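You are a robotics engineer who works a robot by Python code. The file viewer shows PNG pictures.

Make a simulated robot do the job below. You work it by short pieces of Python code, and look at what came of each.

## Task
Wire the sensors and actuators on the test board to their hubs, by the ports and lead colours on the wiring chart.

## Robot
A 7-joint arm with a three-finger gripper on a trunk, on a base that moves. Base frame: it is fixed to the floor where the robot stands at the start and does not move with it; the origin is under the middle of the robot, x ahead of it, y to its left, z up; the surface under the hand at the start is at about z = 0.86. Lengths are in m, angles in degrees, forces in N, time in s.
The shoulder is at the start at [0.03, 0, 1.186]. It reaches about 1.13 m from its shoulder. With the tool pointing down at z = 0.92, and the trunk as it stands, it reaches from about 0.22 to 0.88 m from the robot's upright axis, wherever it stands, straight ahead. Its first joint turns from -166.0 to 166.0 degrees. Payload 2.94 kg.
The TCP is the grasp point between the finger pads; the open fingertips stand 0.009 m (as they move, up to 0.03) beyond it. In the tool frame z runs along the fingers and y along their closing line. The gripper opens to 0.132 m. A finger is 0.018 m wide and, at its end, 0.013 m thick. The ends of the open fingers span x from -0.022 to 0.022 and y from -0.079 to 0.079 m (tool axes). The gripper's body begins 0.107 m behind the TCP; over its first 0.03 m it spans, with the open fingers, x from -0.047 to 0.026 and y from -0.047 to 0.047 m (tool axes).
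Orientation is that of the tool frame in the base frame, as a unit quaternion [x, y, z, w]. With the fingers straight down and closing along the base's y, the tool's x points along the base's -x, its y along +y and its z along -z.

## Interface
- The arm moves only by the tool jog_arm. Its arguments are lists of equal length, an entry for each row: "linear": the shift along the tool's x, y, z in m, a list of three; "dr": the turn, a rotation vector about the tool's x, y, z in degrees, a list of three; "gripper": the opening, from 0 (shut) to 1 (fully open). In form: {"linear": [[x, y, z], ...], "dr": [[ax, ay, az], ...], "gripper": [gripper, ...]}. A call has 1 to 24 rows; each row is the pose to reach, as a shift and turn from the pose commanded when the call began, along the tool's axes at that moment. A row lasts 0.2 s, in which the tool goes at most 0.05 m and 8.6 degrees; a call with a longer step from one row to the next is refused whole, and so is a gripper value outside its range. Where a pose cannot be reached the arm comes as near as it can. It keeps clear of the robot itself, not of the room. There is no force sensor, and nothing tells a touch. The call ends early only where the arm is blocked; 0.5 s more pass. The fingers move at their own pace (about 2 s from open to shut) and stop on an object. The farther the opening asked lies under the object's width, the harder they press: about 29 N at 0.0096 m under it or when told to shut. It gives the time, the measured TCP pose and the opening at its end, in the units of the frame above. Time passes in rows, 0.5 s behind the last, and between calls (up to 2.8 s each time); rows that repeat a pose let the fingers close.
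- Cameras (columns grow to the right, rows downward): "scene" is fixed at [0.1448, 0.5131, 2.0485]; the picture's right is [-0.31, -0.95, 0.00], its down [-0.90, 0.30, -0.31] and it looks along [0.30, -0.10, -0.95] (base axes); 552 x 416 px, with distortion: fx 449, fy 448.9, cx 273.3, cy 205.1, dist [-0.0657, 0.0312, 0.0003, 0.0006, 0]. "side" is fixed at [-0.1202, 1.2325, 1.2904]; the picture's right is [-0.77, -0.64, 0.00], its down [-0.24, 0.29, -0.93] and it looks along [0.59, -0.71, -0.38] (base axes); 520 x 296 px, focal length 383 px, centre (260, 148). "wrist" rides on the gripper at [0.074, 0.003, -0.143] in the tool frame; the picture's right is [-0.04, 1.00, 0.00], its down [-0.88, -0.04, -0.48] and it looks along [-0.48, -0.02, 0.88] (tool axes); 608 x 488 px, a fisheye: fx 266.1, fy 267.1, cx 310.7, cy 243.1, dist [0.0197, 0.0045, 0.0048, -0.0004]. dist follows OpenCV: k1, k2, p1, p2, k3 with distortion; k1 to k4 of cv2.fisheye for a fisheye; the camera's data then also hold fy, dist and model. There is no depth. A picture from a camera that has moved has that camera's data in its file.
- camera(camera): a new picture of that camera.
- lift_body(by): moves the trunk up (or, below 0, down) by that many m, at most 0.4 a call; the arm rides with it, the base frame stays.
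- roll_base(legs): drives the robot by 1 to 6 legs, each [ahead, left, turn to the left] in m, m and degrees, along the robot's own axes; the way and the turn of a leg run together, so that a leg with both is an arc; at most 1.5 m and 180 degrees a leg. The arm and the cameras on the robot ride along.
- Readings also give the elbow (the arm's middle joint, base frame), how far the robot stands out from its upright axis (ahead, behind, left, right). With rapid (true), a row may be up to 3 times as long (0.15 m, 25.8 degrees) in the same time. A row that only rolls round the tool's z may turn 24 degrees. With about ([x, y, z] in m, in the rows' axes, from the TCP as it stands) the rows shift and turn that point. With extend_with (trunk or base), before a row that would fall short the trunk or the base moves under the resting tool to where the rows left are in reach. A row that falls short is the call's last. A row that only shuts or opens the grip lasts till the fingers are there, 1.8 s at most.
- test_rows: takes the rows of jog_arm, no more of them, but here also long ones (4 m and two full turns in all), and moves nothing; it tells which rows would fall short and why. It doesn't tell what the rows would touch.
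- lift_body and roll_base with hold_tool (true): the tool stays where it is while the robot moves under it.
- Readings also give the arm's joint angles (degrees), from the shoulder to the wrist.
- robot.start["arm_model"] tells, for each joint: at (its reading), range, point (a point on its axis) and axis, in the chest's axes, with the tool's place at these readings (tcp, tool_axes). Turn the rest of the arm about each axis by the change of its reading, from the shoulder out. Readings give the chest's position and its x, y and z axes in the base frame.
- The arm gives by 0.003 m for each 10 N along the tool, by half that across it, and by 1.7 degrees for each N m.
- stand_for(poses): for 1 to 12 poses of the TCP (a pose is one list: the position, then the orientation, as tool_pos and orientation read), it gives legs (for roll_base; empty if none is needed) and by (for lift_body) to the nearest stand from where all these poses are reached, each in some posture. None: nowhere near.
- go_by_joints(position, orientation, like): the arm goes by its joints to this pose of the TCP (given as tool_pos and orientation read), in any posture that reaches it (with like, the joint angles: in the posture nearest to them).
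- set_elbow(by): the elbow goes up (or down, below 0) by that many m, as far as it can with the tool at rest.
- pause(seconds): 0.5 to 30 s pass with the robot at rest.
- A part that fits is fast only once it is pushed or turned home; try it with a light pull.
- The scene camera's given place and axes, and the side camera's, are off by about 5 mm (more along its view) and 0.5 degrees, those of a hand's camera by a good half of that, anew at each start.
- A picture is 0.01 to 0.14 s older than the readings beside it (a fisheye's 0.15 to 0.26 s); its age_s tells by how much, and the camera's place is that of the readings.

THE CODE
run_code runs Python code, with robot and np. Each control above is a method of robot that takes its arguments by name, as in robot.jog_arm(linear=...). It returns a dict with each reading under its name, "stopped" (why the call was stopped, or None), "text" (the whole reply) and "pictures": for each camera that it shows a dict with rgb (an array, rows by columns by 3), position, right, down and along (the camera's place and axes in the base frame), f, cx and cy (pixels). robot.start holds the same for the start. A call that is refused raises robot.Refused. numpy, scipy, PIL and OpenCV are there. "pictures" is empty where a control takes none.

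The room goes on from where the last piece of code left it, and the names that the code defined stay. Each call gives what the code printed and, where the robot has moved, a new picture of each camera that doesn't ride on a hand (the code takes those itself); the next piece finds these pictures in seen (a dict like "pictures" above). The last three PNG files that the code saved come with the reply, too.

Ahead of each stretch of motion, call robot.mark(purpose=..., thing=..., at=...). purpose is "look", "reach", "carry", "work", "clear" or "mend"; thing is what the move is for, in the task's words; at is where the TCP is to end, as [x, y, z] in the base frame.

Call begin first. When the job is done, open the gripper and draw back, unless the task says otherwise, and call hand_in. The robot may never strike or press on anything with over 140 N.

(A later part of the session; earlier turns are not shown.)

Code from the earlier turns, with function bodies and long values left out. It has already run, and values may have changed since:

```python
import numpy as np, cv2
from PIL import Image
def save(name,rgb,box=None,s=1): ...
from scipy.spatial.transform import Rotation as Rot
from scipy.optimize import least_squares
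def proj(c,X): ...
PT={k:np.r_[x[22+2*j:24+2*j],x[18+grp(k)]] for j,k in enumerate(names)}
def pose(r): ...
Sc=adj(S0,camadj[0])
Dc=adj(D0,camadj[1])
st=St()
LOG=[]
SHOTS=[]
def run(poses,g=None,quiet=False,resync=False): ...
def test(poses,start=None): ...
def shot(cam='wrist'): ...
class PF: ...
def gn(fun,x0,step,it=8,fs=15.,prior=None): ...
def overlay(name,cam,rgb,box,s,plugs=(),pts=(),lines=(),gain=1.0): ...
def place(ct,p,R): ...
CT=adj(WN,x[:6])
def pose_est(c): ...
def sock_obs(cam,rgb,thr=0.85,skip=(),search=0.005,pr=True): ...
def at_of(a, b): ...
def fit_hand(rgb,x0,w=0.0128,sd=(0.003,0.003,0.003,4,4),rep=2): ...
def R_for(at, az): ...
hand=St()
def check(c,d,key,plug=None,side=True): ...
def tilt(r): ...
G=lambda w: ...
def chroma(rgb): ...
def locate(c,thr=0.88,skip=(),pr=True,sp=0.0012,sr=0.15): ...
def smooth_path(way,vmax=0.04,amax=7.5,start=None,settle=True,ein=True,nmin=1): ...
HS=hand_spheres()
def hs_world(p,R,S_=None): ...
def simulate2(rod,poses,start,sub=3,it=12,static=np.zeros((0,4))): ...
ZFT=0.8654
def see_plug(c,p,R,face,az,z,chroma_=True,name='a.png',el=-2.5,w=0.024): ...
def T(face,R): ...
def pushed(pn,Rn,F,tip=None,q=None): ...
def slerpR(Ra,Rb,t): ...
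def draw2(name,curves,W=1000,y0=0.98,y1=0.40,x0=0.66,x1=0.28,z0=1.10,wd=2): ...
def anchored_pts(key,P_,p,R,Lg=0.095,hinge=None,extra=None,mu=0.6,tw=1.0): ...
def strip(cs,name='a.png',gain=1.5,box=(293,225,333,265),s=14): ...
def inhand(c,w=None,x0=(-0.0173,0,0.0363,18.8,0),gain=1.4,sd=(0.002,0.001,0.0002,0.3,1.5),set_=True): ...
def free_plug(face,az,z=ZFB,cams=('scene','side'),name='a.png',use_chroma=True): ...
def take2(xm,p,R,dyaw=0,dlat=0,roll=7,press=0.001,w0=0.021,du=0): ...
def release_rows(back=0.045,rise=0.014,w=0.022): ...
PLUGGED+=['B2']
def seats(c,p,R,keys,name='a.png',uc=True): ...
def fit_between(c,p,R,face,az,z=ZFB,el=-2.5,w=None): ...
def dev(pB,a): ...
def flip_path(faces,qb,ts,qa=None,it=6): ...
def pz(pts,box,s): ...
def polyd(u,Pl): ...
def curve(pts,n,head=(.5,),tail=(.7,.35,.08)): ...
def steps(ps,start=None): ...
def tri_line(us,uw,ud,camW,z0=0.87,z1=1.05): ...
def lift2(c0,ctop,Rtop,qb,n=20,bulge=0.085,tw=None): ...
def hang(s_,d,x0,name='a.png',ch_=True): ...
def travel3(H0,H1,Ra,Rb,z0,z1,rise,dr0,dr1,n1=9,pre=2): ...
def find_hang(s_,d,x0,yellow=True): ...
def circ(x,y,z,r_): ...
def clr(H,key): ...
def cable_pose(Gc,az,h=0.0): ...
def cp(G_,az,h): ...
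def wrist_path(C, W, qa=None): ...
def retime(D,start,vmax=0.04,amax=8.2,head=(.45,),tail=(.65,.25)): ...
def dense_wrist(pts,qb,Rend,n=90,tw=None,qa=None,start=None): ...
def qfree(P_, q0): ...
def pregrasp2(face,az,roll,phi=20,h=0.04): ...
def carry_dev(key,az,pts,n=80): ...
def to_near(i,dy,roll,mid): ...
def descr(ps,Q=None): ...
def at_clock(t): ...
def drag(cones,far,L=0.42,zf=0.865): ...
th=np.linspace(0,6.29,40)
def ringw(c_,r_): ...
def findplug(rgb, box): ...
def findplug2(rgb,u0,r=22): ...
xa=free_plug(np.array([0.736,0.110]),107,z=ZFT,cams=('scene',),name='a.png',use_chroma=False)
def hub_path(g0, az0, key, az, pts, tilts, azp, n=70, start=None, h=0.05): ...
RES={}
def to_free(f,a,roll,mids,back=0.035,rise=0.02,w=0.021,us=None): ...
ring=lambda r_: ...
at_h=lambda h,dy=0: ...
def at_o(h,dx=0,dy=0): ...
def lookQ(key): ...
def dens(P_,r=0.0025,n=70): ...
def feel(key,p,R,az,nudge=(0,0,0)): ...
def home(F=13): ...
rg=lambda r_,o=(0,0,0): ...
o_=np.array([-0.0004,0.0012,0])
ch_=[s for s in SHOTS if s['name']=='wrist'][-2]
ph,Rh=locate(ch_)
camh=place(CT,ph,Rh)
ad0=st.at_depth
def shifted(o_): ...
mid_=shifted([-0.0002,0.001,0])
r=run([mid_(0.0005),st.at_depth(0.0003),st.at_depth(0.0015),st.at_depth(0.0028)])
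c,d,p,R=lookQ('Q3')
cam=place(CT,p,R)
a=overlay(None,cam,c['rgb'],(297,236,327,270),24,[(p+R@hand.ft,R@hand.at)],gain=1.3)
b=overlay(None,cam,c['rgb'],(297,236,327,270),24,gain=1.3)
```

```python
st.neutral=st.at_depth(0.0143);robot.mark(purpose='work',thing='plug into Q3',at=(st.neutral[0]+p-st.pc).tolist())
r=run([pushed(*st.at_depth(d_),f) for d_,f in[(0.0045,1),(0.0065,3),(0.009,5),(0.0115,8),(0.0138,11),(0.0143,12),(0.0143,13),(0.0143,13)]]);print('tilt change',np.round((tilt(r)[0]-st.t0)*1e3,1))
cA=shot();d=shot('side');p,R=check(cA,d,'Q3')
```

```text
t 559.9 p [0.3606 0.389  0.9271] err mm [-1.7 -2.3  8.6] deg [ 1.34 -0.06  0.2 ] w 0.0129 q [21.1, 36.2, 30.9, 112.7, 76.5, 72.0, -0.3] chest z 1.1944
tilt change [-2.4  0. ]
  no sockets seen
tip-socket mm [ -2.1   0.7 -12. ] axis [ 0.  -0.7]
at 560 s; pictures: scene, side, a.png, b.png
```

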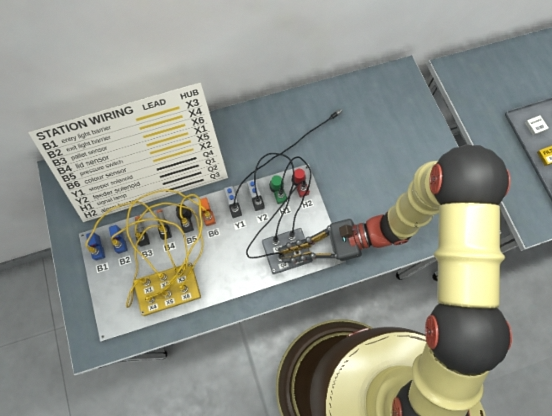

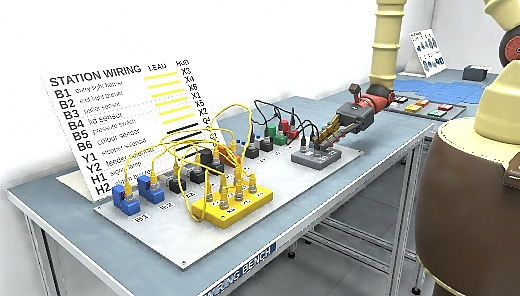

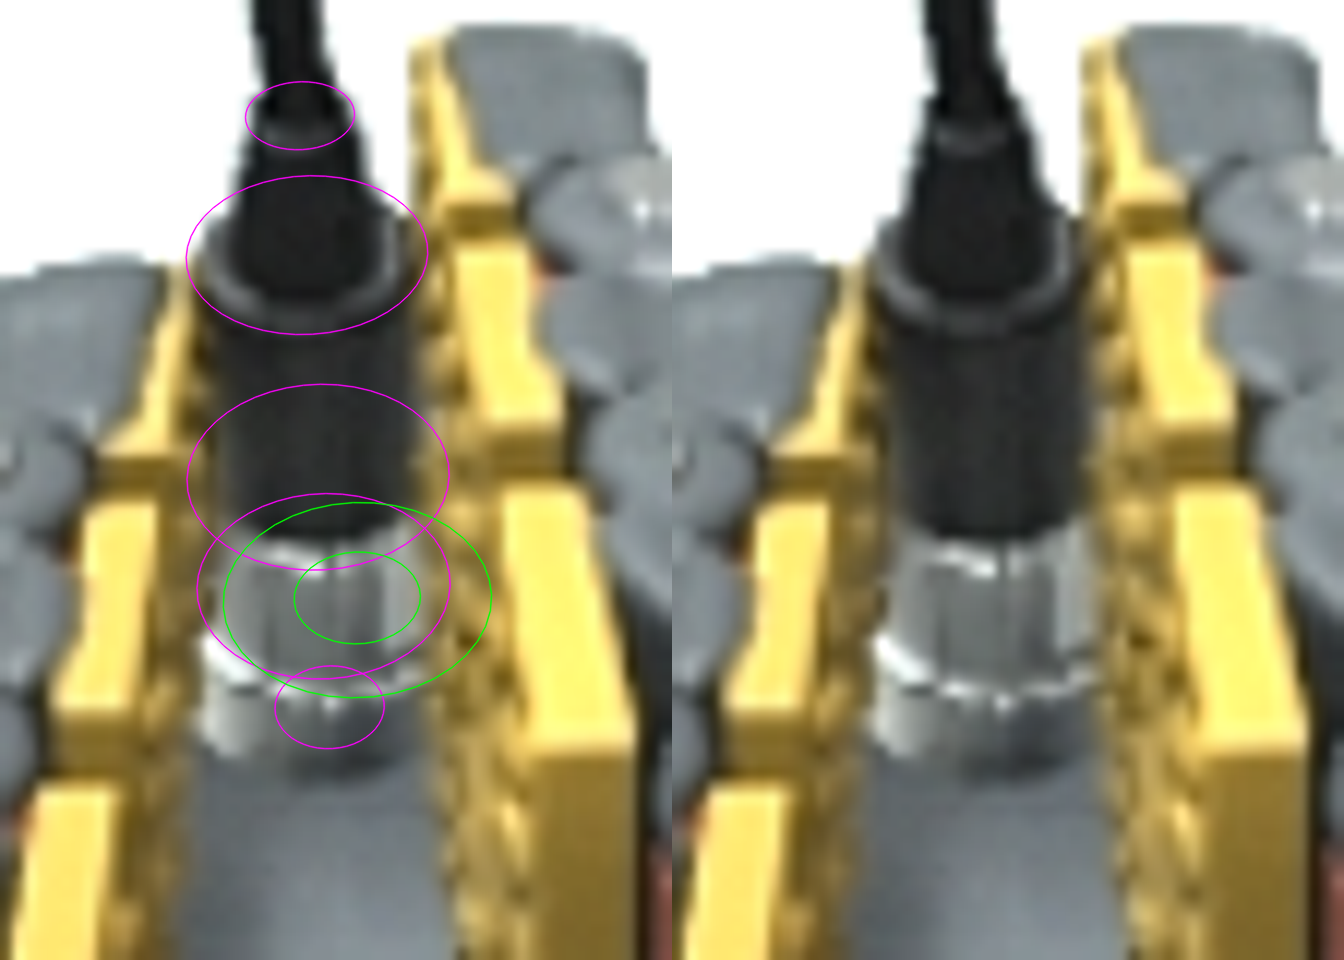

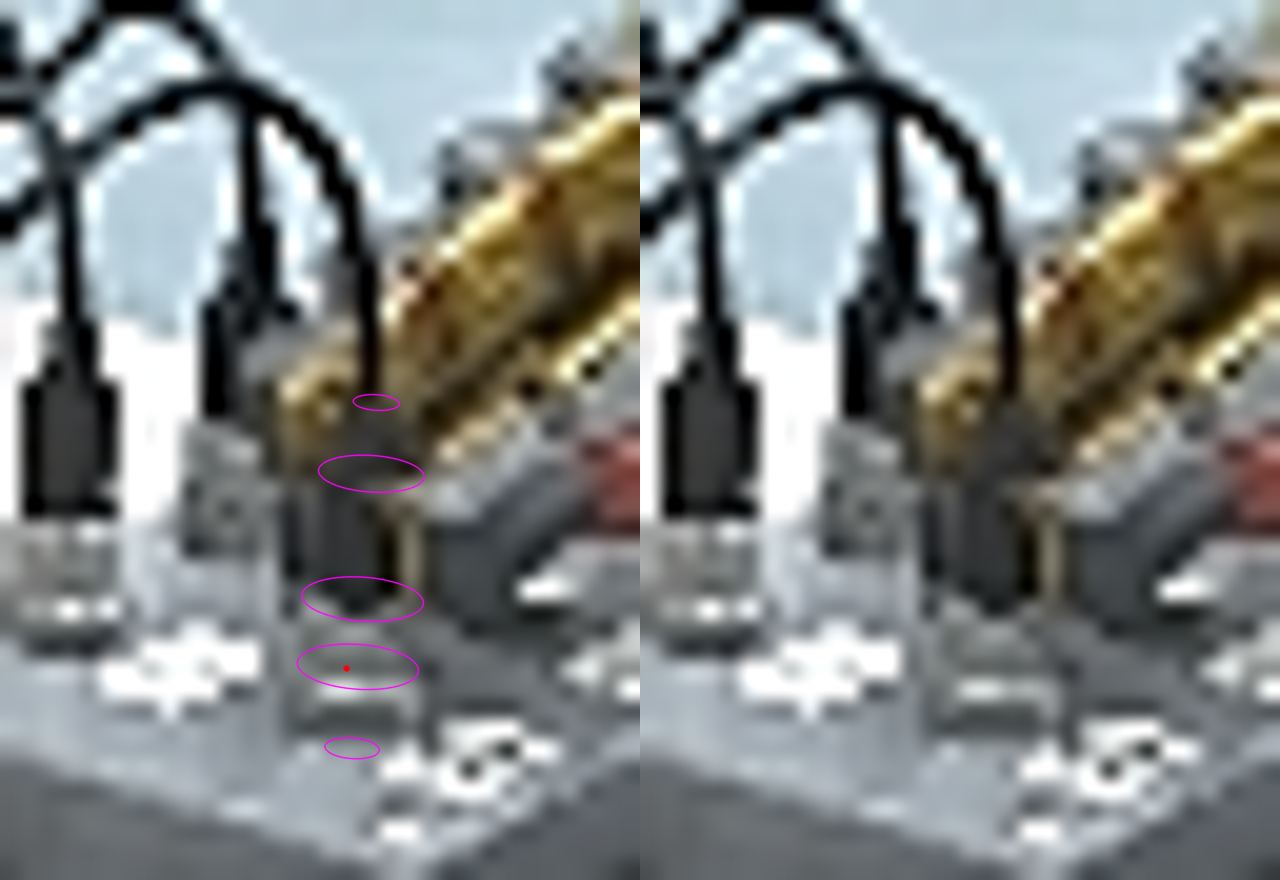

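```python
st.neutral=st.at_depth(0.0132)
r=run([pushed(*st.neutral,F) for F in(6,0,-4.5,-4.5)]);print('tilt change',np.round((tilt(r)[0]-st.t0)*1e3,1))
c=shot();strip([cA,c]);save('w.png',c['rgb'],None,2);s1=shot('scene');s2=shot('side')
a=overlay(None,Sc,s1['rgb'],(210,100,350,280),5.5);b=overlay(None,Dc,s2['rgb'],(225,75,345,195),8.25);Image.fromarray(np.hstack([a,b])).save('s.png')
```

```text
t 560.8 p [0.3607 0.3894 0.9275] err mm [-1.7 -2.5  0.9] deg [-0.59  0.14  0.52] w 0.0129 q [21.0, 35.4, 31.0, 113.2, 76.4, 71.3, -0.3] chest z 1.1918
tilt change [-0.2  0.2]
at 561 s; pictures: scene, side, a.png, w.png, s.png
```

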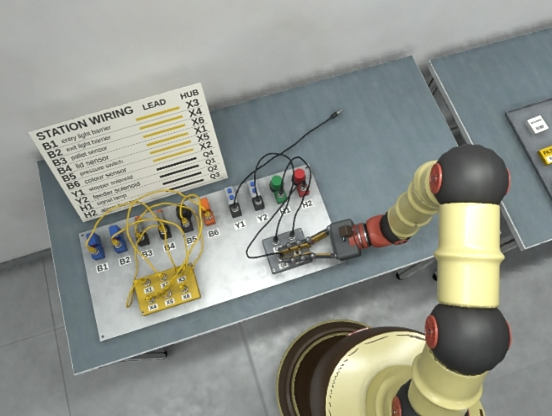

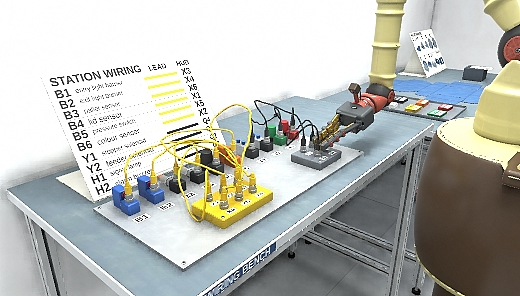

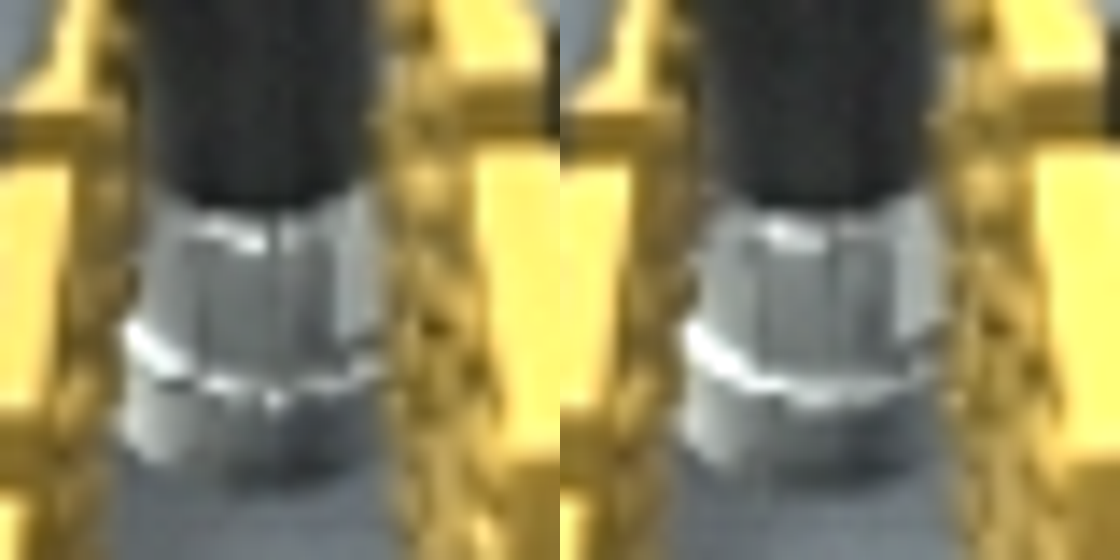

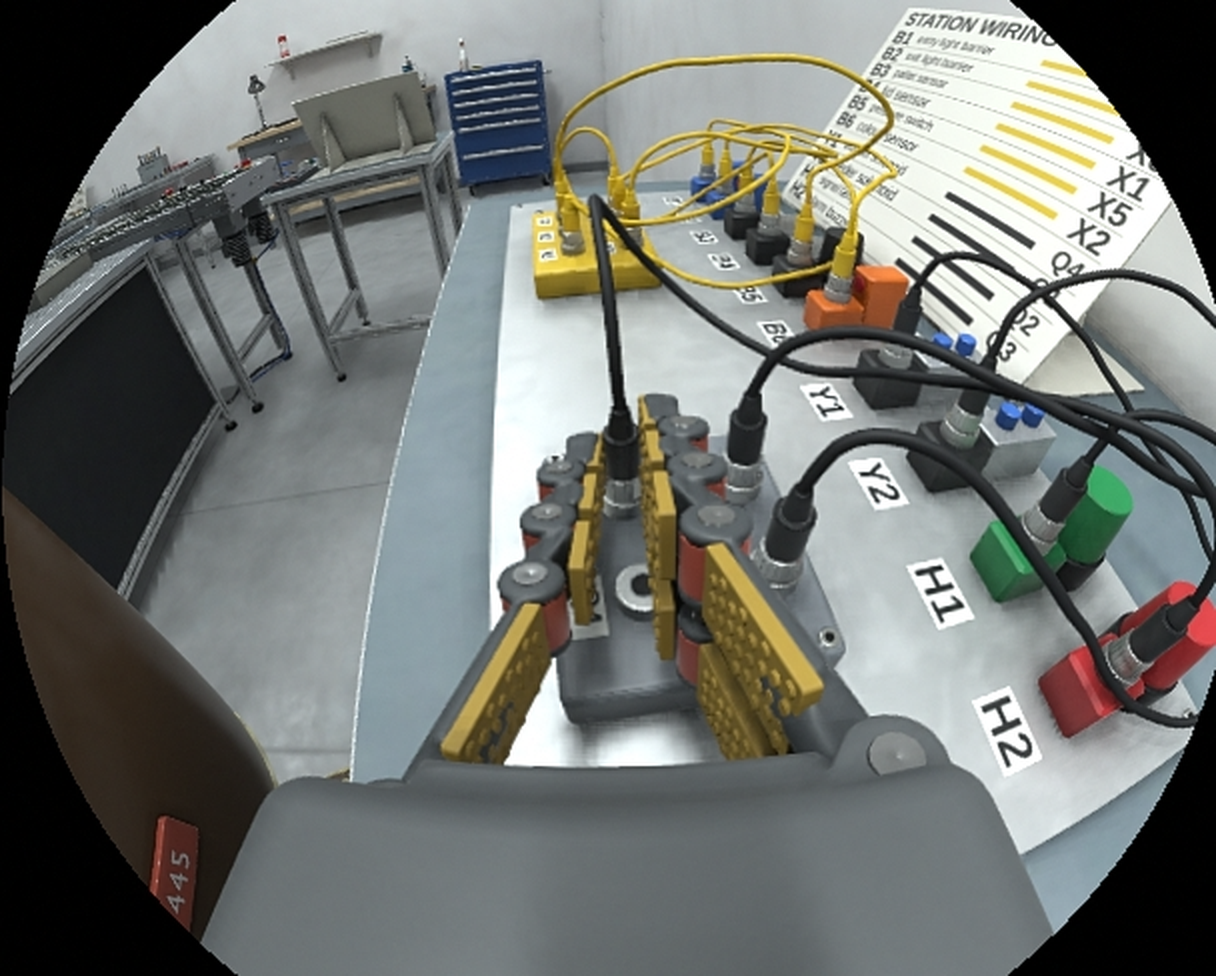

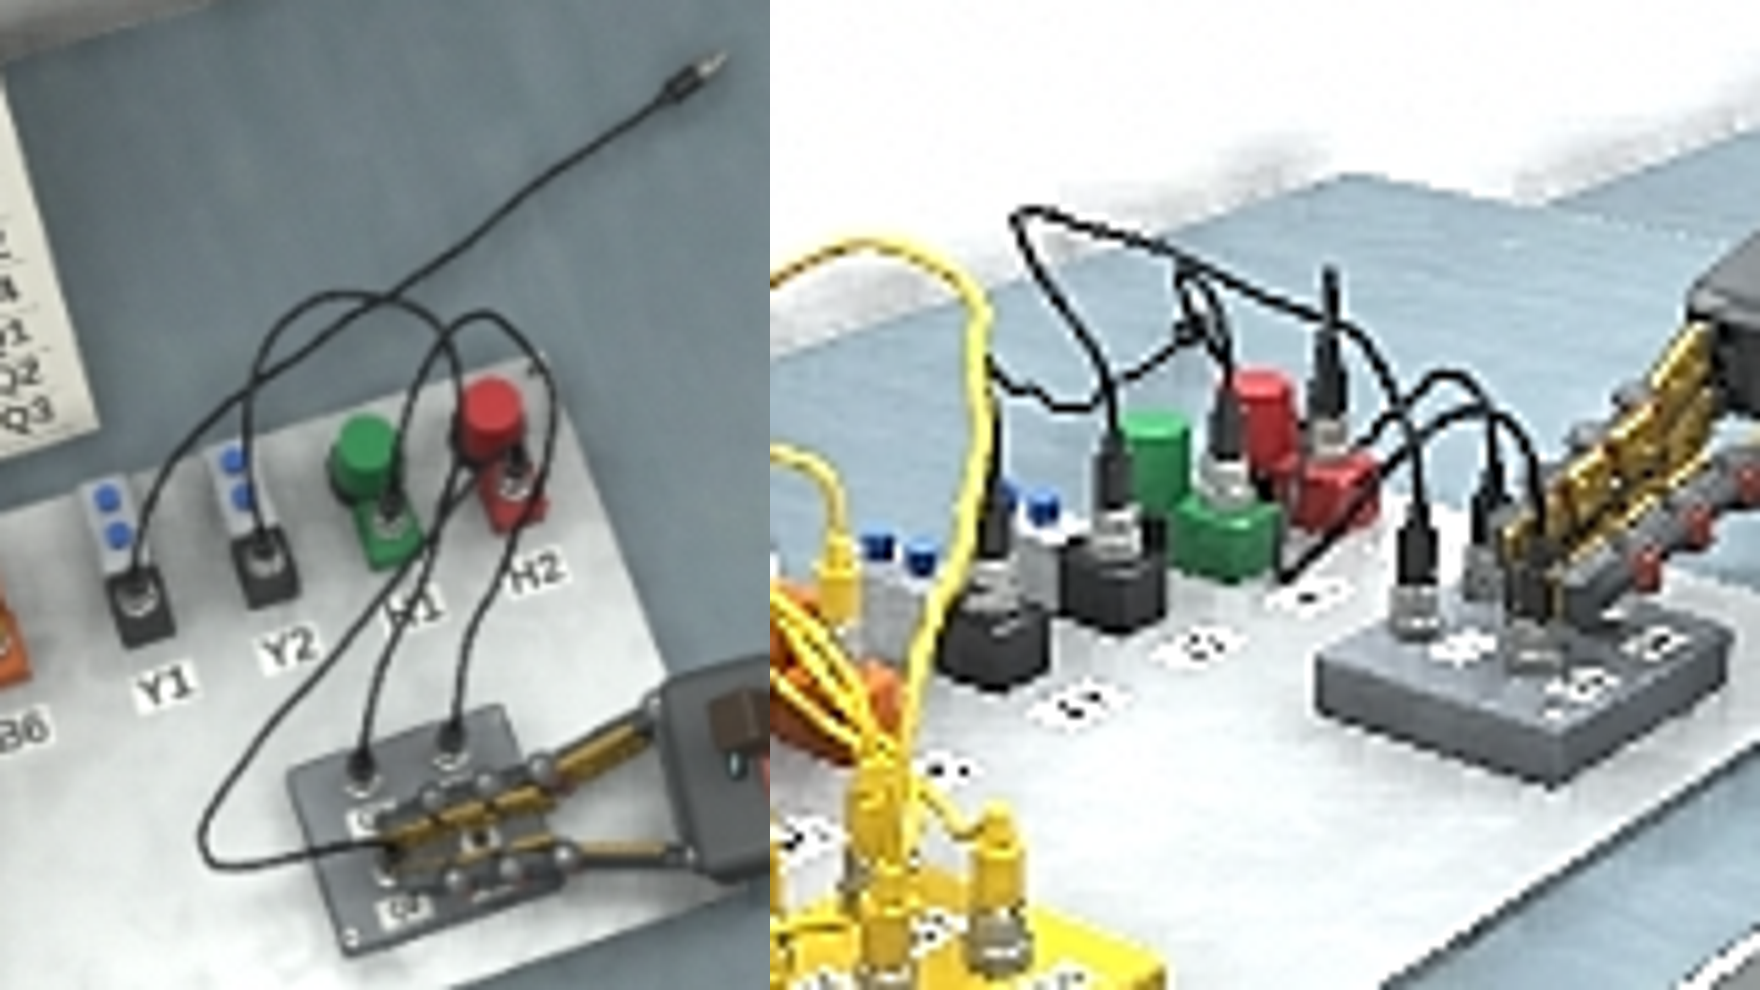

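```python
PLUGGED.append('Q3')
pW,RW=pose_est(c);camW=place(CT,pW,RW)
S_=lambda L:[((np.array(x_)+.5)/5.5+[210,100]-.5)[None] for x_ in L]
D_=lambda L:(np.array(L,float)-[770,0]+.5)/8.25+[225,75]-.5
print('Y2 loop')
LY2=tri_line(S_([(250,470),(248,400),(265,340),(310,298),(365,296),(420,318),(455,355),(463,420),(450,500),(420,590),(380,660),(366,720)]),None,
  D_([(1112,430),(1108,370),(1050,295),(1018,230),(1030,210),(1080,222),(1180,255),(1260,295),(1340,322),(1385,365),(1410,430),(1418,490)]),None,z0=0.93,z1=1.03)
print('Y1 cable')
uw=np.array([(914,290),(930,262),(960,254),(1000,265),(1045,295),(1085,340),(1110,380),(1135,420),(1165,460),(1205,492)])/2
LY1=tri_line(S_([(142,520),(175,460),(240,400),(310,350),(380,300),(460,245),(540,180),(610,132)]),uw,None,camW,z0=0.859,z1=1.0)
```

```text
Y2 loop
[0.55  0.427 0.971] 0.1
[0.569 0.421 1.007] 0.0
[0.601 0.403 0.993] 1.1
[0.621 0.375 0.981] 0.0
[0.629 0.344 0.946] 0.0
[0.599 0.327 0.971] 0.0
[0.579 0.316 0.963] 0.0
[0.547 0.322 0.96 ] 0.1
[0.509 0.342 0.965] 0.1
[0.47  0.37  0.969] 0.1
[0.442 0.399 0.975] 0.0
[0.421 0.413 0.961] 0.1
Y1 cable
[0.545 0.482 0.963] 0.4
[0.569 0.459 0.962] 0.3
[0.597 0.419 0.943] 0.0
[0.62  0.376 0.922] 0.2
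[0.633 0.335 0.927] 12.1
[0.644 0.29  0.939] 62.1
[0.668 0.238 0.934] 115.4
[0.693 0.19  0.915] 158.2
at 561 s; pictures: none, as the robot has not moved
```

```python
FTS={'Q1':(np.array([-0.0181,-0.0003,0.0367]),at_of(19,0)),'Q2':(np.array([-0.0167,0.0,0.0355]),at_of(18.8,-0.3)),'Q3':(np.array([-0.0174,-0.0006,0.0363]),at_of(18.7,0.4))}
for pc_,Rc2,r_ in LOG[-40:]:
    p_,R_=pose(r_)
    for k,(ft_,at2) in FTS.items():
        e=p_+R_@(ft_-0.013*at2)-PT[k]
        if np.linalg.norm(e[:2])<0.008 and abs(e[2])<0.02:print(k,r_['clock'],'tip by reading',np.round(e*1e3,1),'tip by command',np.round((pc_+Rc2@(ft_-0.013*at2)-PT[k])*1e3,1))
```

```text
Q1 483.7 tip by reading [-1.  -0.5 13.7] tip by command [ 0.  0. 11.]
Q1 486.2 tip by reading [  0.2   2.8 -14.1] tip by command [ -0.5   1.3 -20.6]
Q1 490.5 tip by reading [  0.3   2.7 -14. ] tip by command [ -0.1   2.7 -12.7]
Q1 504.4 tip by reading [  0.2   2.2 -14.7] tip by command [ -0.2   2.3 -15.2]
Q2 526.2 tip by reading [ 0.6 -1.8 12.3] tip by command [ 0.8 -1.1 10.6]
Q2 528.8 tip by reading [-0.3 -3.1 -8.1] tip by command [  0.4  -0.9 -19.9]
Q2 530.7 tip by reading [-0.1 -0.3 -3.8] tip by command [-0.2  1.2 -4.7]
Q2 532.5 tip by reading [-1.7  2.6 -7.7] tip by command [ -0.8   2.3 -17.4]
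Q2 536.8 tip by reading [-0.9  0.1 -9.2] tip by command [ -0.2   2.1 -11. ]
Q2 537.5 tip by reading [ -1.5   1.6 -11.6] tip by command [ -0.3   2.  -16. ]
Q2 538.4 tip by reading [ -0.6  -0.7 -16.1] tip by command [ -0.3   1.7 -22.2]
Q2 540.8 tip by reading [-1.   1.  -8.5] tip by command [ -0.2   2.2 -10. ]
Q2 541.9 tip by reading [ -0.1   2.1 -12.4] tip by command [ -0.4   1.1 -19.8]
Q2 542.8 tip by reading [ -0.    2.  -12.5] tip by command [ -0.1   2.5 -11.9]
Q2 543.8 tip by reading [ -0.3   1.8 -13. ] tip by command [ -0.2   2.1 -14.3]
Q3 554.9 tip by reading [-0.3  0.5 12.1] tip by command [ 0.1 -0.  11. ]
Q3 556.3 tip by reading [ 0.1 -0.4 -0.9] tip by command [ 0.6  0.3 -6.5]
Q3 558.0 tip by reading [-0.9  2.1 -2.3] tip by command [ 0.2  3.1 -3.8]
Q3 559.9 tip by reading [ -1.9   0.7 -11.7] tip by command [ -0.1   2.  -20.9]
Q3 560.8 tip by reading [ -1.8   0.5 -11.6] tip by command [  0.3   3.4 -12.3]
at 561 s; pictures: none, as the robot has not moved
```

```python
def plug_obs(cam,rgb,key):
    up=np.array([0,0,1.]);X=PT[key]+[0,0,0.016];v=X-cam['position'];v/=np.linalg.norm(v);e1=np.cross(v,up);e1/=np.linalg.norm(e1)
    pf=PF(cam,chroma(rgb) if key[0] in'BX' else rgb,PT[key],up,pad=3,umax=0.036)
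    x_,e=gn(lambda x_:pf.resid(PT[key]+e1*x_[0]+up*x_[1],up),np.zeros(2),[3e-4,3e-4])
    return X,proj(cam,X+e1*x_[0]+up*x_[1])[0],x_,e
def locate2(c,keys,pr=True):
    p0,R0=locate(c,pr=False);pe,Re=pose_est(c);cam=place(CT,p0,R0);X=[];U=[];S2=[]
    for k,uv in sock_obs(cam,c['rgb'],0.8,skip=PLUGGED_AT(c),pr=False).items():X.append(PT[k]);U.append(uv);S2.append(0.2)
    ns=len(X)
    for k in keys:
        X_,u_,x_,e=plug_obs(cam,c['rgb'],k)
        if pr:print('   ',k,np.round(x_*1e3,1),round(e,1),end='')
        X.append(X_);U.append(u_);S2.append(0.35)
    X,U,S2=map(np.array,(X,U,S2))
    def f(d):return np.r_[((proj(place(CT,pe+d[:3],Rot.from_rotvec(d[3:]).as_matrix()@Re),X)-U)/S2[:,None]).ravel(),d[:3]/0.003,np.degrees(d[3:])/0.2]
    s=least_squares(f,np.zeros(6),x_scale=1e-3,loss='soft_l1',f_scale=2);d=s.x;p,R=pe+d[:3],Rot.from_rotvec(d[3:]).as_matrix()@Re
    if pr:print('\n  sockets',ns,'d',np.round(d[:3]*1e3,1),np.round(np.degrees(d[3:]),2),'res',np.round(s.fun[:-6],1))
    return p,R
def PLUGGED_AT(c):
    t_=c['r']['clock'];return [k for k in PLUGGED if k not in('Q1','Q2','Q3')]+[k for k,t2 in(('Q1',485),('Q2',528),('Q3',556)) if t_>t2]
for k,t_,ft_,at2,keys in[('Q1',483.7,*FTS['Q1'],['B6','Y1','Y2','H1','H2']),('Q2',526.2,np.array([-0.0157,-0.0006,0.0361]),at_of(19,0.4),['B6','Y1','Y2','H1','H2']),('Q3',554.9,*FTS['Q3'],['B6','Y1','Y2','H1','H2','Q1'])]:
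    cc=[s for s in SHOTS if s['name']=='wrist' and s['r']['clock']==t_][0];p_,R_=locate2(cc,keys);print(k,'tip-socket',np.round((p_+R_@(ft_-0.013*at2)-PT[k])*1e3,1))
```

```text
B6 [-1.1  0.9] 16.6    Y1 [-0.5  0. ] 23.7    Y2 [-0.4  0.3] 20.8    H1 [0.4 0.3] 18.7    H2 [0.2 1.5] 21.5
  sockets 2 d [ 1.1 -0.8 -1.1] [ 0.06 -0.06 -0.12] res [-1.8 -0.3  1.   0.8  0.8  1.3  0.7 -0.7  0.9 -0.2 -0.2 -1.6 -1.1  0.2]
Q1 tip-socket [ 0.4 -1.8 11.9]
    B6 [-0.8  0.2] 19.1    Y1 [-0.3 -0.4] 21.0    Y2 [-0.7  0.3] 26.9    H1 [-0.3 -0.5] 21.1    H2 [ 0.1 -0.6] 23.6
  sockets 2 d [ 1.  -0.5 -0.4] [-0.08 -0.03 -0.26] res [-1.   1.3  0.3 -0.7  0.6  0.3  0.1 -0.6  0.8  1.4  0.4 -0.5 -0.4 -1.3]
Q2 tip-socket [ 0.3 -1.4 12. ]
    B6 [-1.  -0.5] 19.2    Y1 [-0.7 -1.3] 24.4    Y2 [-1.1  1.2] 29.9    H1 [-0.7 -1.3] 17.6    H2 [-0.9 -1.2] 21.9    Q1 [-0.9  0. ] 21.2
  sockets 1 d [ 0.8 -0.8  1.3] [-0.06  0.01 -0.02] res [-0.9 -0.2  0.8  0.4  0.4 -1.6 -1.1  4.6  0.2 -1.5  0.  -0.3  1.6  0.9]
Q3 tip-socket [-0.4 -1.4 13.2]
at 561 s; pictures: none, as the robot has not moved
```

```python
xa=free_plug(xa[:3],xa[3],z=ZFT,cams=('scene',),name='b.png',use_chroma=False)
fa=np.array([0.7375,0.109,ZFT]);aa=108.5
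pre_,gs,w1=release_rows(0.05,0.015,0.020)
pg,Rg=pregrasp2(fa,aa,7)
way=[w1,T(np.array([0.385,0.27,0.955]),slerpR(w1[1],Rg,0.16)),T(np.array([0.55,0.16,0.975]),slerpR(w1[1],Rg,0.58)),(pg,Rg)]
ps=smooth_path(way,start=st.neutral,vmax=0.044,amax=8);print(len(ps),steps(pre_+ps));descr(ps[::2]);t_=test(pre_+ps);print(t_)
LH1=[(0.532,0.363,0.9375),(0.555,0.35,0.965),(0.60,0.315,0.955),(0.585,0.275,0.935),(0.53,0.275,0.915),(0.47,0.325,0.935),(0.425,0.36,0.958),(0.412,0.373,0.936)]
Ob=dens(LH1)
print('to Q2',[clr(hs_world(*x),'Q2')[0] for x in ps[:8]])
print('to H1 loop',[round((np.linalg.norm(hs_world(*x)[:,None,:3]-Ob[None,:,:3],axis=2)-HS[:,3:4]).min()*1e3) for x in ps])
```

```text
free plug [  0.7363   0.1105   0.8654 107.4135  -2.5   ] 6.9
17 (np.float64(0.0408), np.float64(7.46))
[0.363 0.399 0.941] plug az -150 tilt   0 | fingers az   82 pitch  19 [ 24.  35.  30. 113.  74.  72.   1.   0.]
[0.371 0.327 0.97 ] plug az  101 tilt   7 | fingers az   82 pitch  25 [ 30.  30.  26. 113.  63.  69.   8.   0.]
[0.403 0.269 0.992] plug az  101 tilt  19 | fingers az   82 pitch  37 [ 31.  26.  20. 111.  54.  64.  16.   0.]
[0.463 0.236 0.994] plug az  102 tilt  34 | fingers az   80 pitch  51 [ 26.  26.  16. 106.  46.  56.  26.   0.]
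[0.525 0.2   0.996] plug az  103 tilt  49 | fingers az   74 pitch  65 [ 22.  27.  12. 100.  34.  49.  37.   0.]
[0.591 0.178 0.972] plug az  104 tilt  63 | fingers az   50 pitch  77 [16. 33.  9. 93. 18. 41. 50.  0.]
[0.661 0.161 0.936] plug az  106 tilt  78 | fingers az  -22 pitch  79 [10. 40.  8. 86. -4. 35. 69.  0.]
[0.716 0.147 0.909] plug az  108 tilt  90 | fingers az  -51 pitch  70 [  6.  48.   7.  77. -24.  36.  86.   0.]
[0.724 0.145 0.905] plug az  108 tilt  91 | fingers az  -53 pitch  69 [  5.  49.   7.  76. -27.  36.  88.   0.]
every row is in reach
to Q2 [np.float64(16.1), np.float64(27.7), np.float64(51.9), np.float64(84.8), np.float64(107.5), np.float64(126.2), np.float64(149.3), np.float64(176.9)]
to H1 loop [24, 35, 50, 73, 86, 92, 96, 96, 98, 99, 100, 113, 135, 127, 117, 114, 114]
at 561 s; pictures: scene, side, b.png
```

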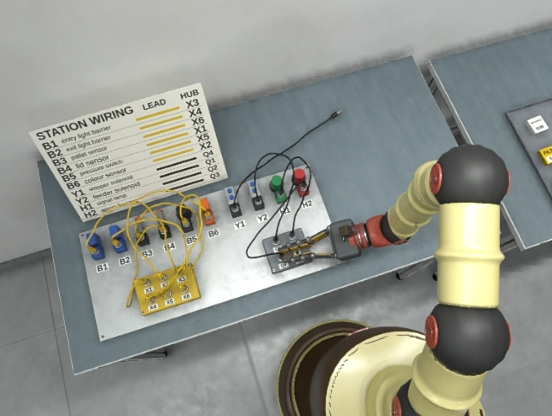

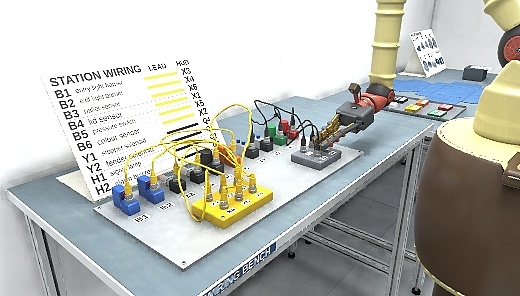

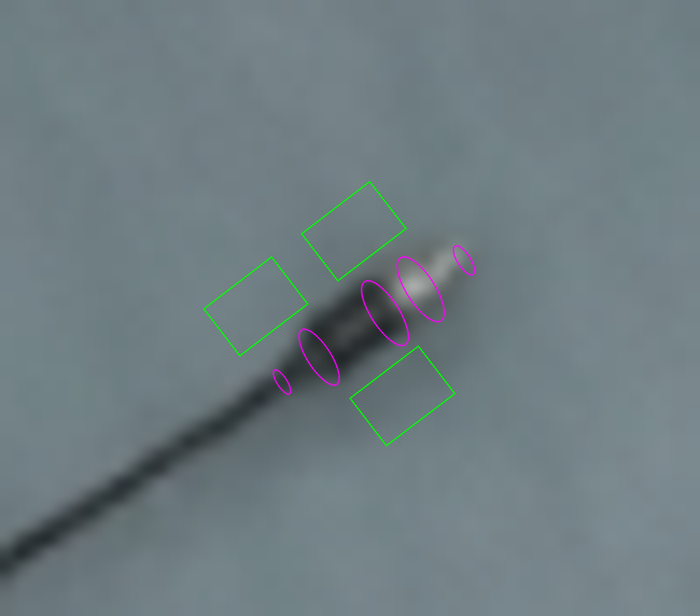

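```python
robot.mark(purpose='clear',thing='plug in Q3',at=ps[1][0].tolist())
r=run(pre_,g=gs)
robot.mark(purpose='reach',thing="free plug of Y1's black lead",at=ps[-1][0].tolist())
r=run(ps,g=[G(0.020)]*4+[G(0.024)]*(len(ps)-4))
c=shot();p,R=pose_est(c);print(p-st.pc);xm=see_plug(c,p,R,fa,aa,ZFT,chroma_=False,w=0.022)
```

```text
t 561.8 p [0.3611 0.3885 0.9269] err mm [-1.3 -3.2  2.5] deg [-0.12 -0.08 -0.04] w 0.0199 q [21.2, 35.4, 31.2, 113.3, 76.8, 71.4, -0.8] chest z 1.1921
t 565.4 p [0.7245 0.1348 0.9372] err mm [ 1.  -1.3  3. ] deg [ 0.27  0.05 -0.12] w 0.0235 q [5.6, 46.2, 10.6, 75.1, -26.3, 36.1, 87.2] chest z 1.1938
[ 0.0007 -0.002   0.0028]
plug [  0.7396   0.1062   0.8654 109.9357  -2.5   ] rms 10.5 moved [ 2.1 -2.8  0. ]
at 565 s; pictures: scene, side, a.png
```

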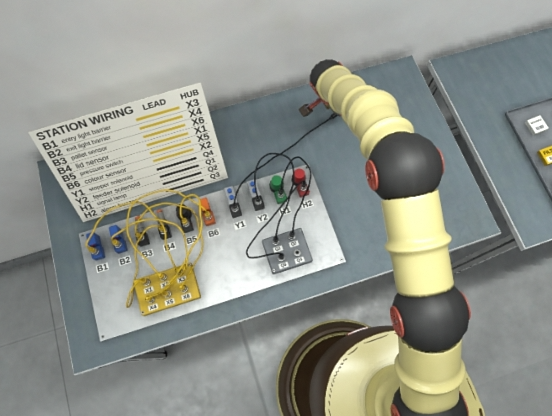

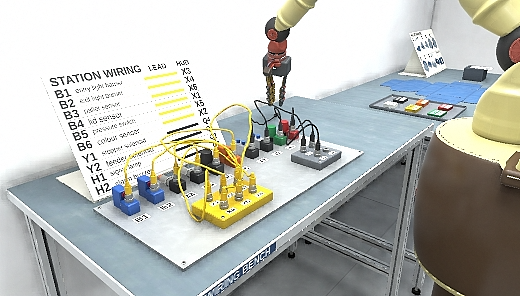

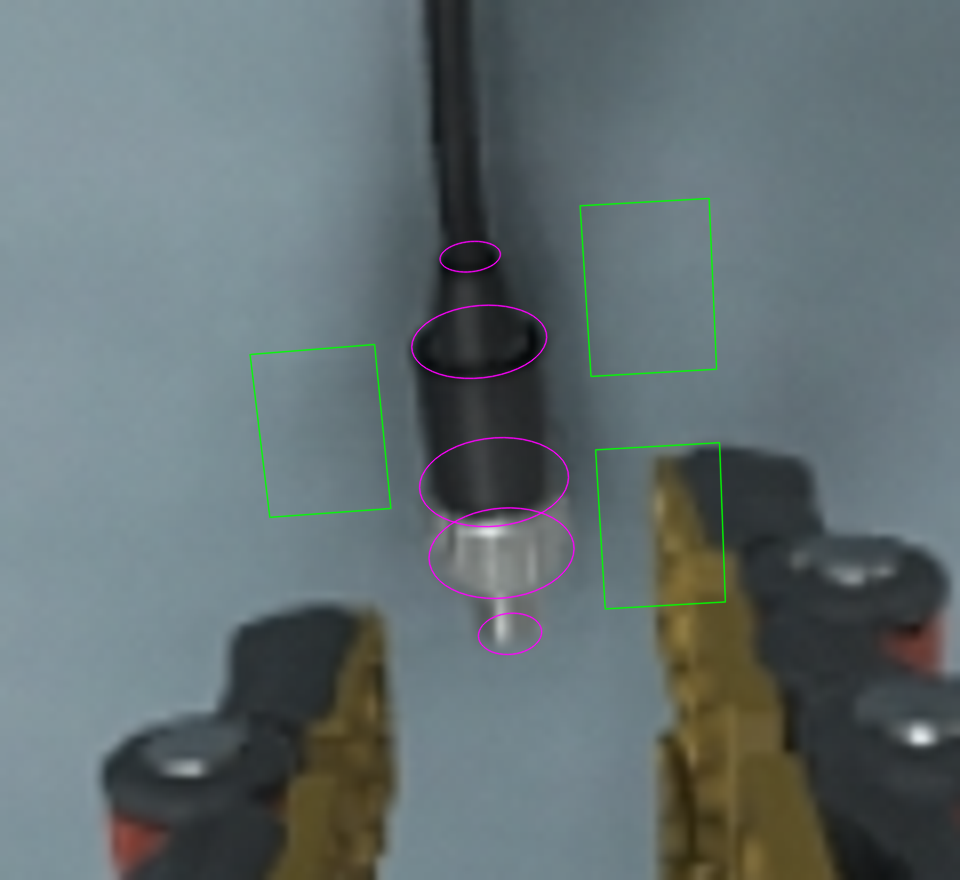

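```python
c=take2(xm,p,R,dyaw=-0.5,roll=7,w0=0.0215)
x_,e=fit_hand(c['rgb'],np.array([-0.017,-0.0003,0.0363,19,0]),w=st.r['width'],sd=(0.002,0.001,0.003,3,1.5));print('free fit',x_,e)
```

```text
t 567.4 p [0.7263 0.1321 0.8933] err mm [ 0.3 -2.   3.5] deg [-0.18 -0.07  0.11] w 0.013 q [5.7, 49.3, 12.3, 73.5, -29.2, 32.8, 89.1] chest z 1.1938
tilt [-0.3  0.1]
in hand [-0.0172  0.0001  0.0363 18.4275 -1.1011] 11.6
free fit [-0.0176 -0.0003  0.0361 16.7017 -0.7013] 11.56499315436899
at 567 s; pictures: scene, side, a.png
```

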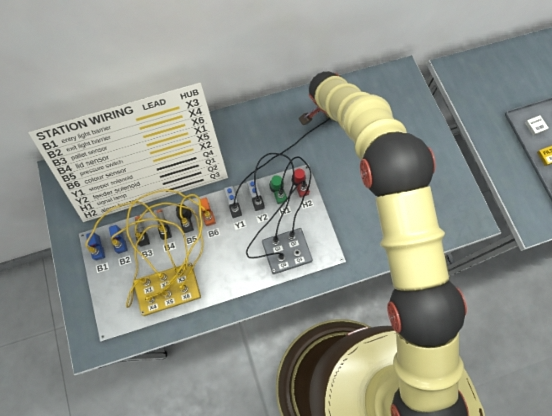

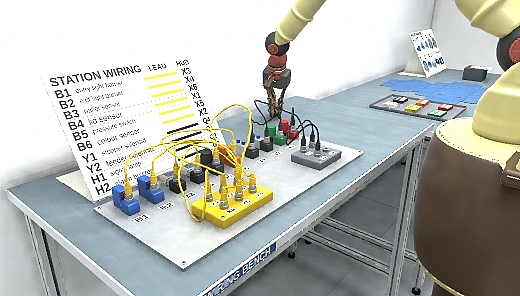

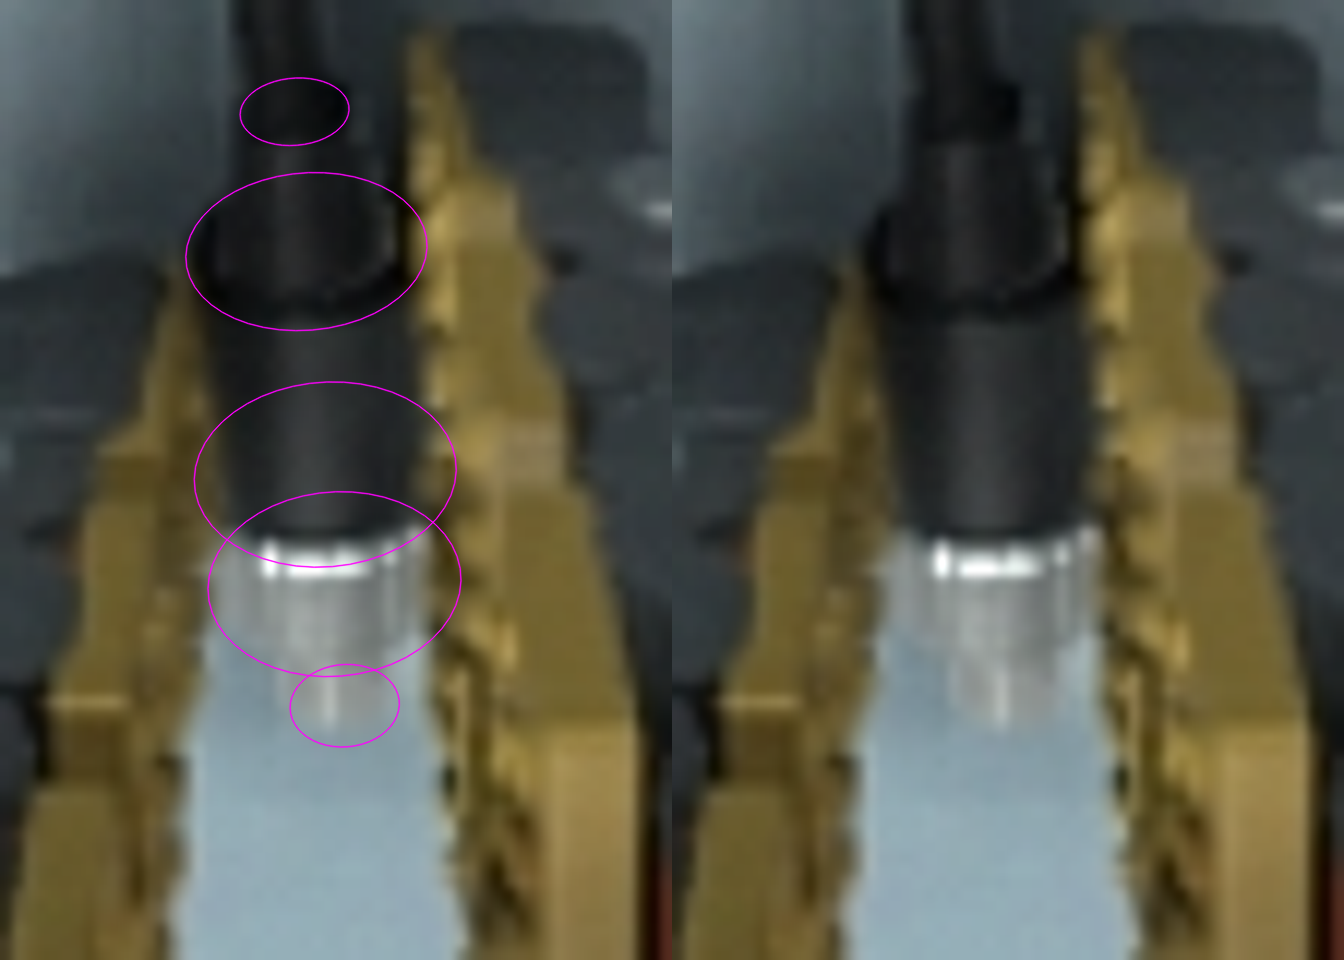

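```python
hand.ft=np.array([-0.0169,-0.0003,0.0364]);hand.at=at_of(19,-0.2)
g0=(st.pc,st.Rc);a0=st.Rc@hand.at;az0=np.degrees(np.arctan2(a0[1],a0[0]));print(az0)
LY2s=[(0.532,0.428,0.9375),(0.548,0.427,0.972),(0.572,0.419,0.99),(0.601,0.403,0.99),(0.621,0.372,0.982),(0.603,0.329,0.971),(0.575,0.316,0.963),(0.509,0.342,0.965),(0.47,0.37,0.969),(0.425,0.41,0.963),(0.412,0.417,0.936)]
OY2=dens(LY2s,n=90)
PY1=np.array([(0.545,0.482,0.963),(0.569,0.459,0.962),(0.597,0.419,0.943),(0.62,0.376,0.922),(0.645,0.32,0.89),(0.675,0.26,0.865),(0.70,0.2,0.86)])
V={'v1':([(.725,.175,.955),(.695,.225,1.09),(.60,.28,1.19),(.48,.32,1.19),(.385,.355,1.095)],[82,70,56,42,20],[105,100,95,95,90]),
   'v2':([(.715,.165,.965),(.665,.205,1.10),(.57,.255,1.18),(.46,.305,1.17),(.383,.352,1.08)],[80,66,52,38,18],[102,95,90,90,85])}
for k,(pts,tl,azp) in V.items():
    D,Rd=hub_path(g0,az0,'Q4',82,pts,tl,azp);D=D[:-1]+[(D[-1][0]+[0,0.0024,0],D[-1][1])];ps=retime(D,g0,vmax=0.04,amax=7.9,tail=(.65,.35,.1))
    rod=anchored_pts('Y1',PY1,*g0);o=simulate2(rod,ps+[T(PT['Q4'],Rd)],g0);RES[k]=(ps,o,Rd)
    print(k,len(ps),'apex',np.round(o[-1][7],3),test(ps))
    print(' gap to Y2 loop',[round(np.linalg.norm(dens(j)[:,None,:3]-OY2[None,:,:3],axis=2).min()*1e3) for j in o[:16]])
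    print(' max y at x>.63',[round(j[j[:,0]>0.63][:,1].max(),2) if (j[:,0]>0.63).any() else 0 for j in o[:16]])
    draw2(k+'.png',o[::3]+[o[-1],OY2[:,:3]],W=800,y0=0.70,y1=0.05,x0=0.78,x1=0.28,z0=1.3)
```

```text
109.64897040376438
v1 23 apex [0.349 0.522 0.985] every row is in reach
 gap to Y2 loop [23, 28, 39, 51, 60, 65, 65, 65, 65, 65, 65, 65, 65, 65, 65, 65]
 max y at x>.63 [np.float64(0.34), np.float64(0.36), np.float64(0.42), np.float64(0.43), np.float64(0.45), np.float64(0.46), np.float64(0.47), np.float64(0.48), np.float64(0.47), 0, 0, 0, 0, 0, 0, 0]
v2 22 apex [0.349 0.522 0.985] every row is in reach
 gap to Y2 loop [23, 26, 33, 42, 49, 56, 65, 65, 65, 65, 65, 65, 65, 65, 65, 65]
 max y at x>.63 [np.float64(0.34), np.float64(0.35), np.float64(0.39), np.float64(0.42), np.float64(0.43), np.float64(0.44), np.float64(0.45), np.float64(0.46), np.float64(0.45), 0, 0, 0, 0, 0, 0, 0]
at 567 s; pictures: scene, side, v1.png, v2.png
```

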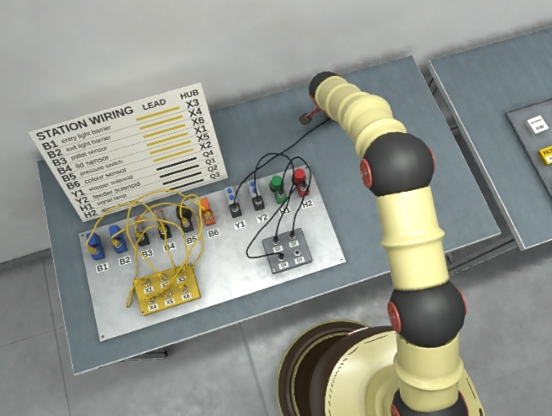

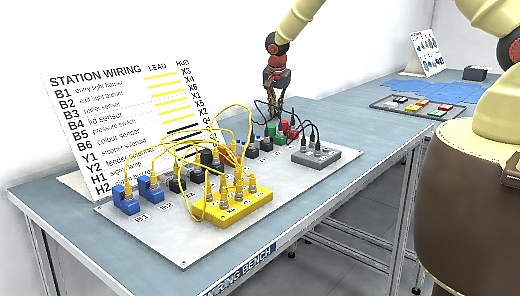

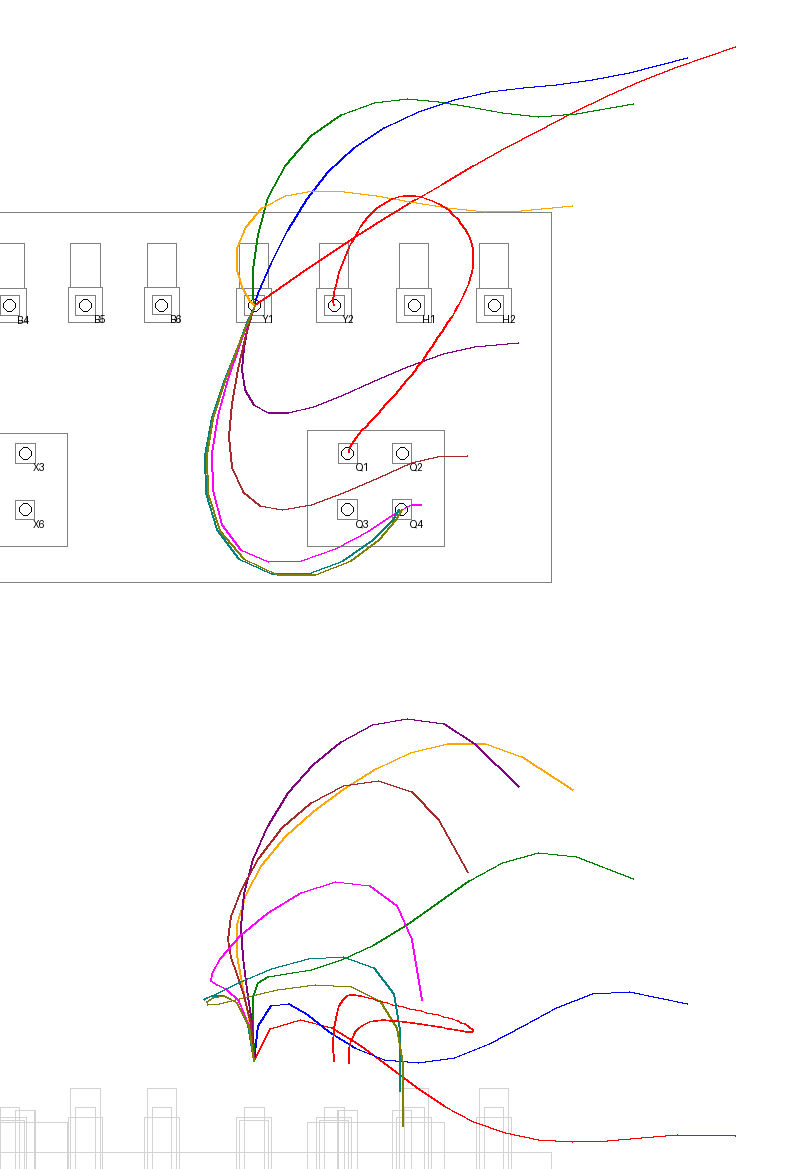

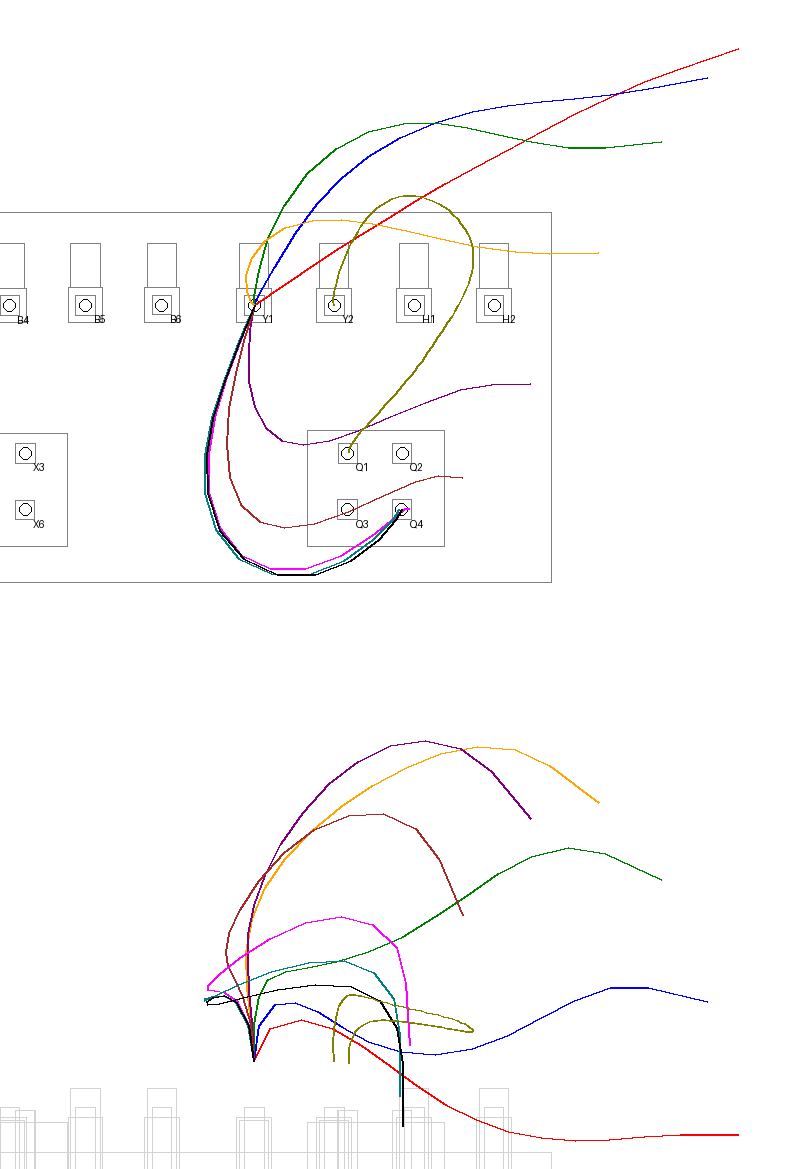

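```python
ps,o,Rd=RES['v2'];print(steps(ps),[clr(hs_world(*x),'Q2')[0] for x in ps[-5:]])
robot.mark(purpose='carry',thing="Y1's black lead to hub port Q4",at=ps[-1][0].tolist())
r=run(ps);c=shot();d=shot('side')
x=inhand(c,x0=(-0.0169,-0.0003,0.0364,19,-0.2),gain=1.8,set_=False)
p,R=check(c,d,'Q4');save('w.png',c['rgb'],None,2)
tipt=hand.ft-0.013*hand.at;p_,R_=pose(r);print('by reading',np.round((p_+R_@tipt-PT['Q4'])*1e3,1))
p2,R2=locate2(c,['B6','Y1','Y2','H1','H2','Q1','Q2']);print('by landmarks',np.round((p2+R2@tipt-PT['Q4'])*1e3,1))
```

```text
(np.float64(0.0398), np.float64(6.82)) [np.float64(68.0), np.float64(36.8), np.float64(23.9), np.float64(21.3), np.float64(21.1)]
t 572.1 p [0.362  0.344  0.9517] err mm [-0.1 -3.1  1.9] deg [ 0.16 -0.16  0.04] w 0.013 q [27.1, 32.3, 33.5, 110.2, 69.7, 72.5, 3.8] chest z 1.2055
in hand [-0.0167 -0.0004  0.0364 18.6897 -0.0383] 19.4
  locate ['Q4'] d mm [ 0.2 -0.1 -0. ] deg [-0. -0. -0.] max res px 0.0 | true-cmd [-0.8 -3.6  1.2] [ 0.15 -0.22  0.05]
tip-socket mm [-0.6 -1.1 12.2] axis [-0.2 -0.1]
by reading [-0.  -0.6 13. ]
    B6 [-0.4  0.1] 26.6    Y1 [-0.8  1.6] 25.7    Y2 [-0.8 -1. ] 27.5    H1 [-0.6 -0.9] 14.7    H2 [-0.7 -0.3] 20.9    Q1 [-0.5 -0.3] 18.5    Q2 [-0.2 -0.4] 15.9
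  sockets 1 d [ 0.1 -0.6  0.9] [-0.14  0.03 -0.07] res [-0.4  0.3 -0.4  0.1 -0.3  3.6  1.1 -1.3  0.4 -1.  -0.7  0.5  0.8 -0.2 -0.1 -0.4]
by landmarks [-0.6 -1.7 13.1]
at 572 s; pictures: scene, side, a.png, b.png, w.png
```

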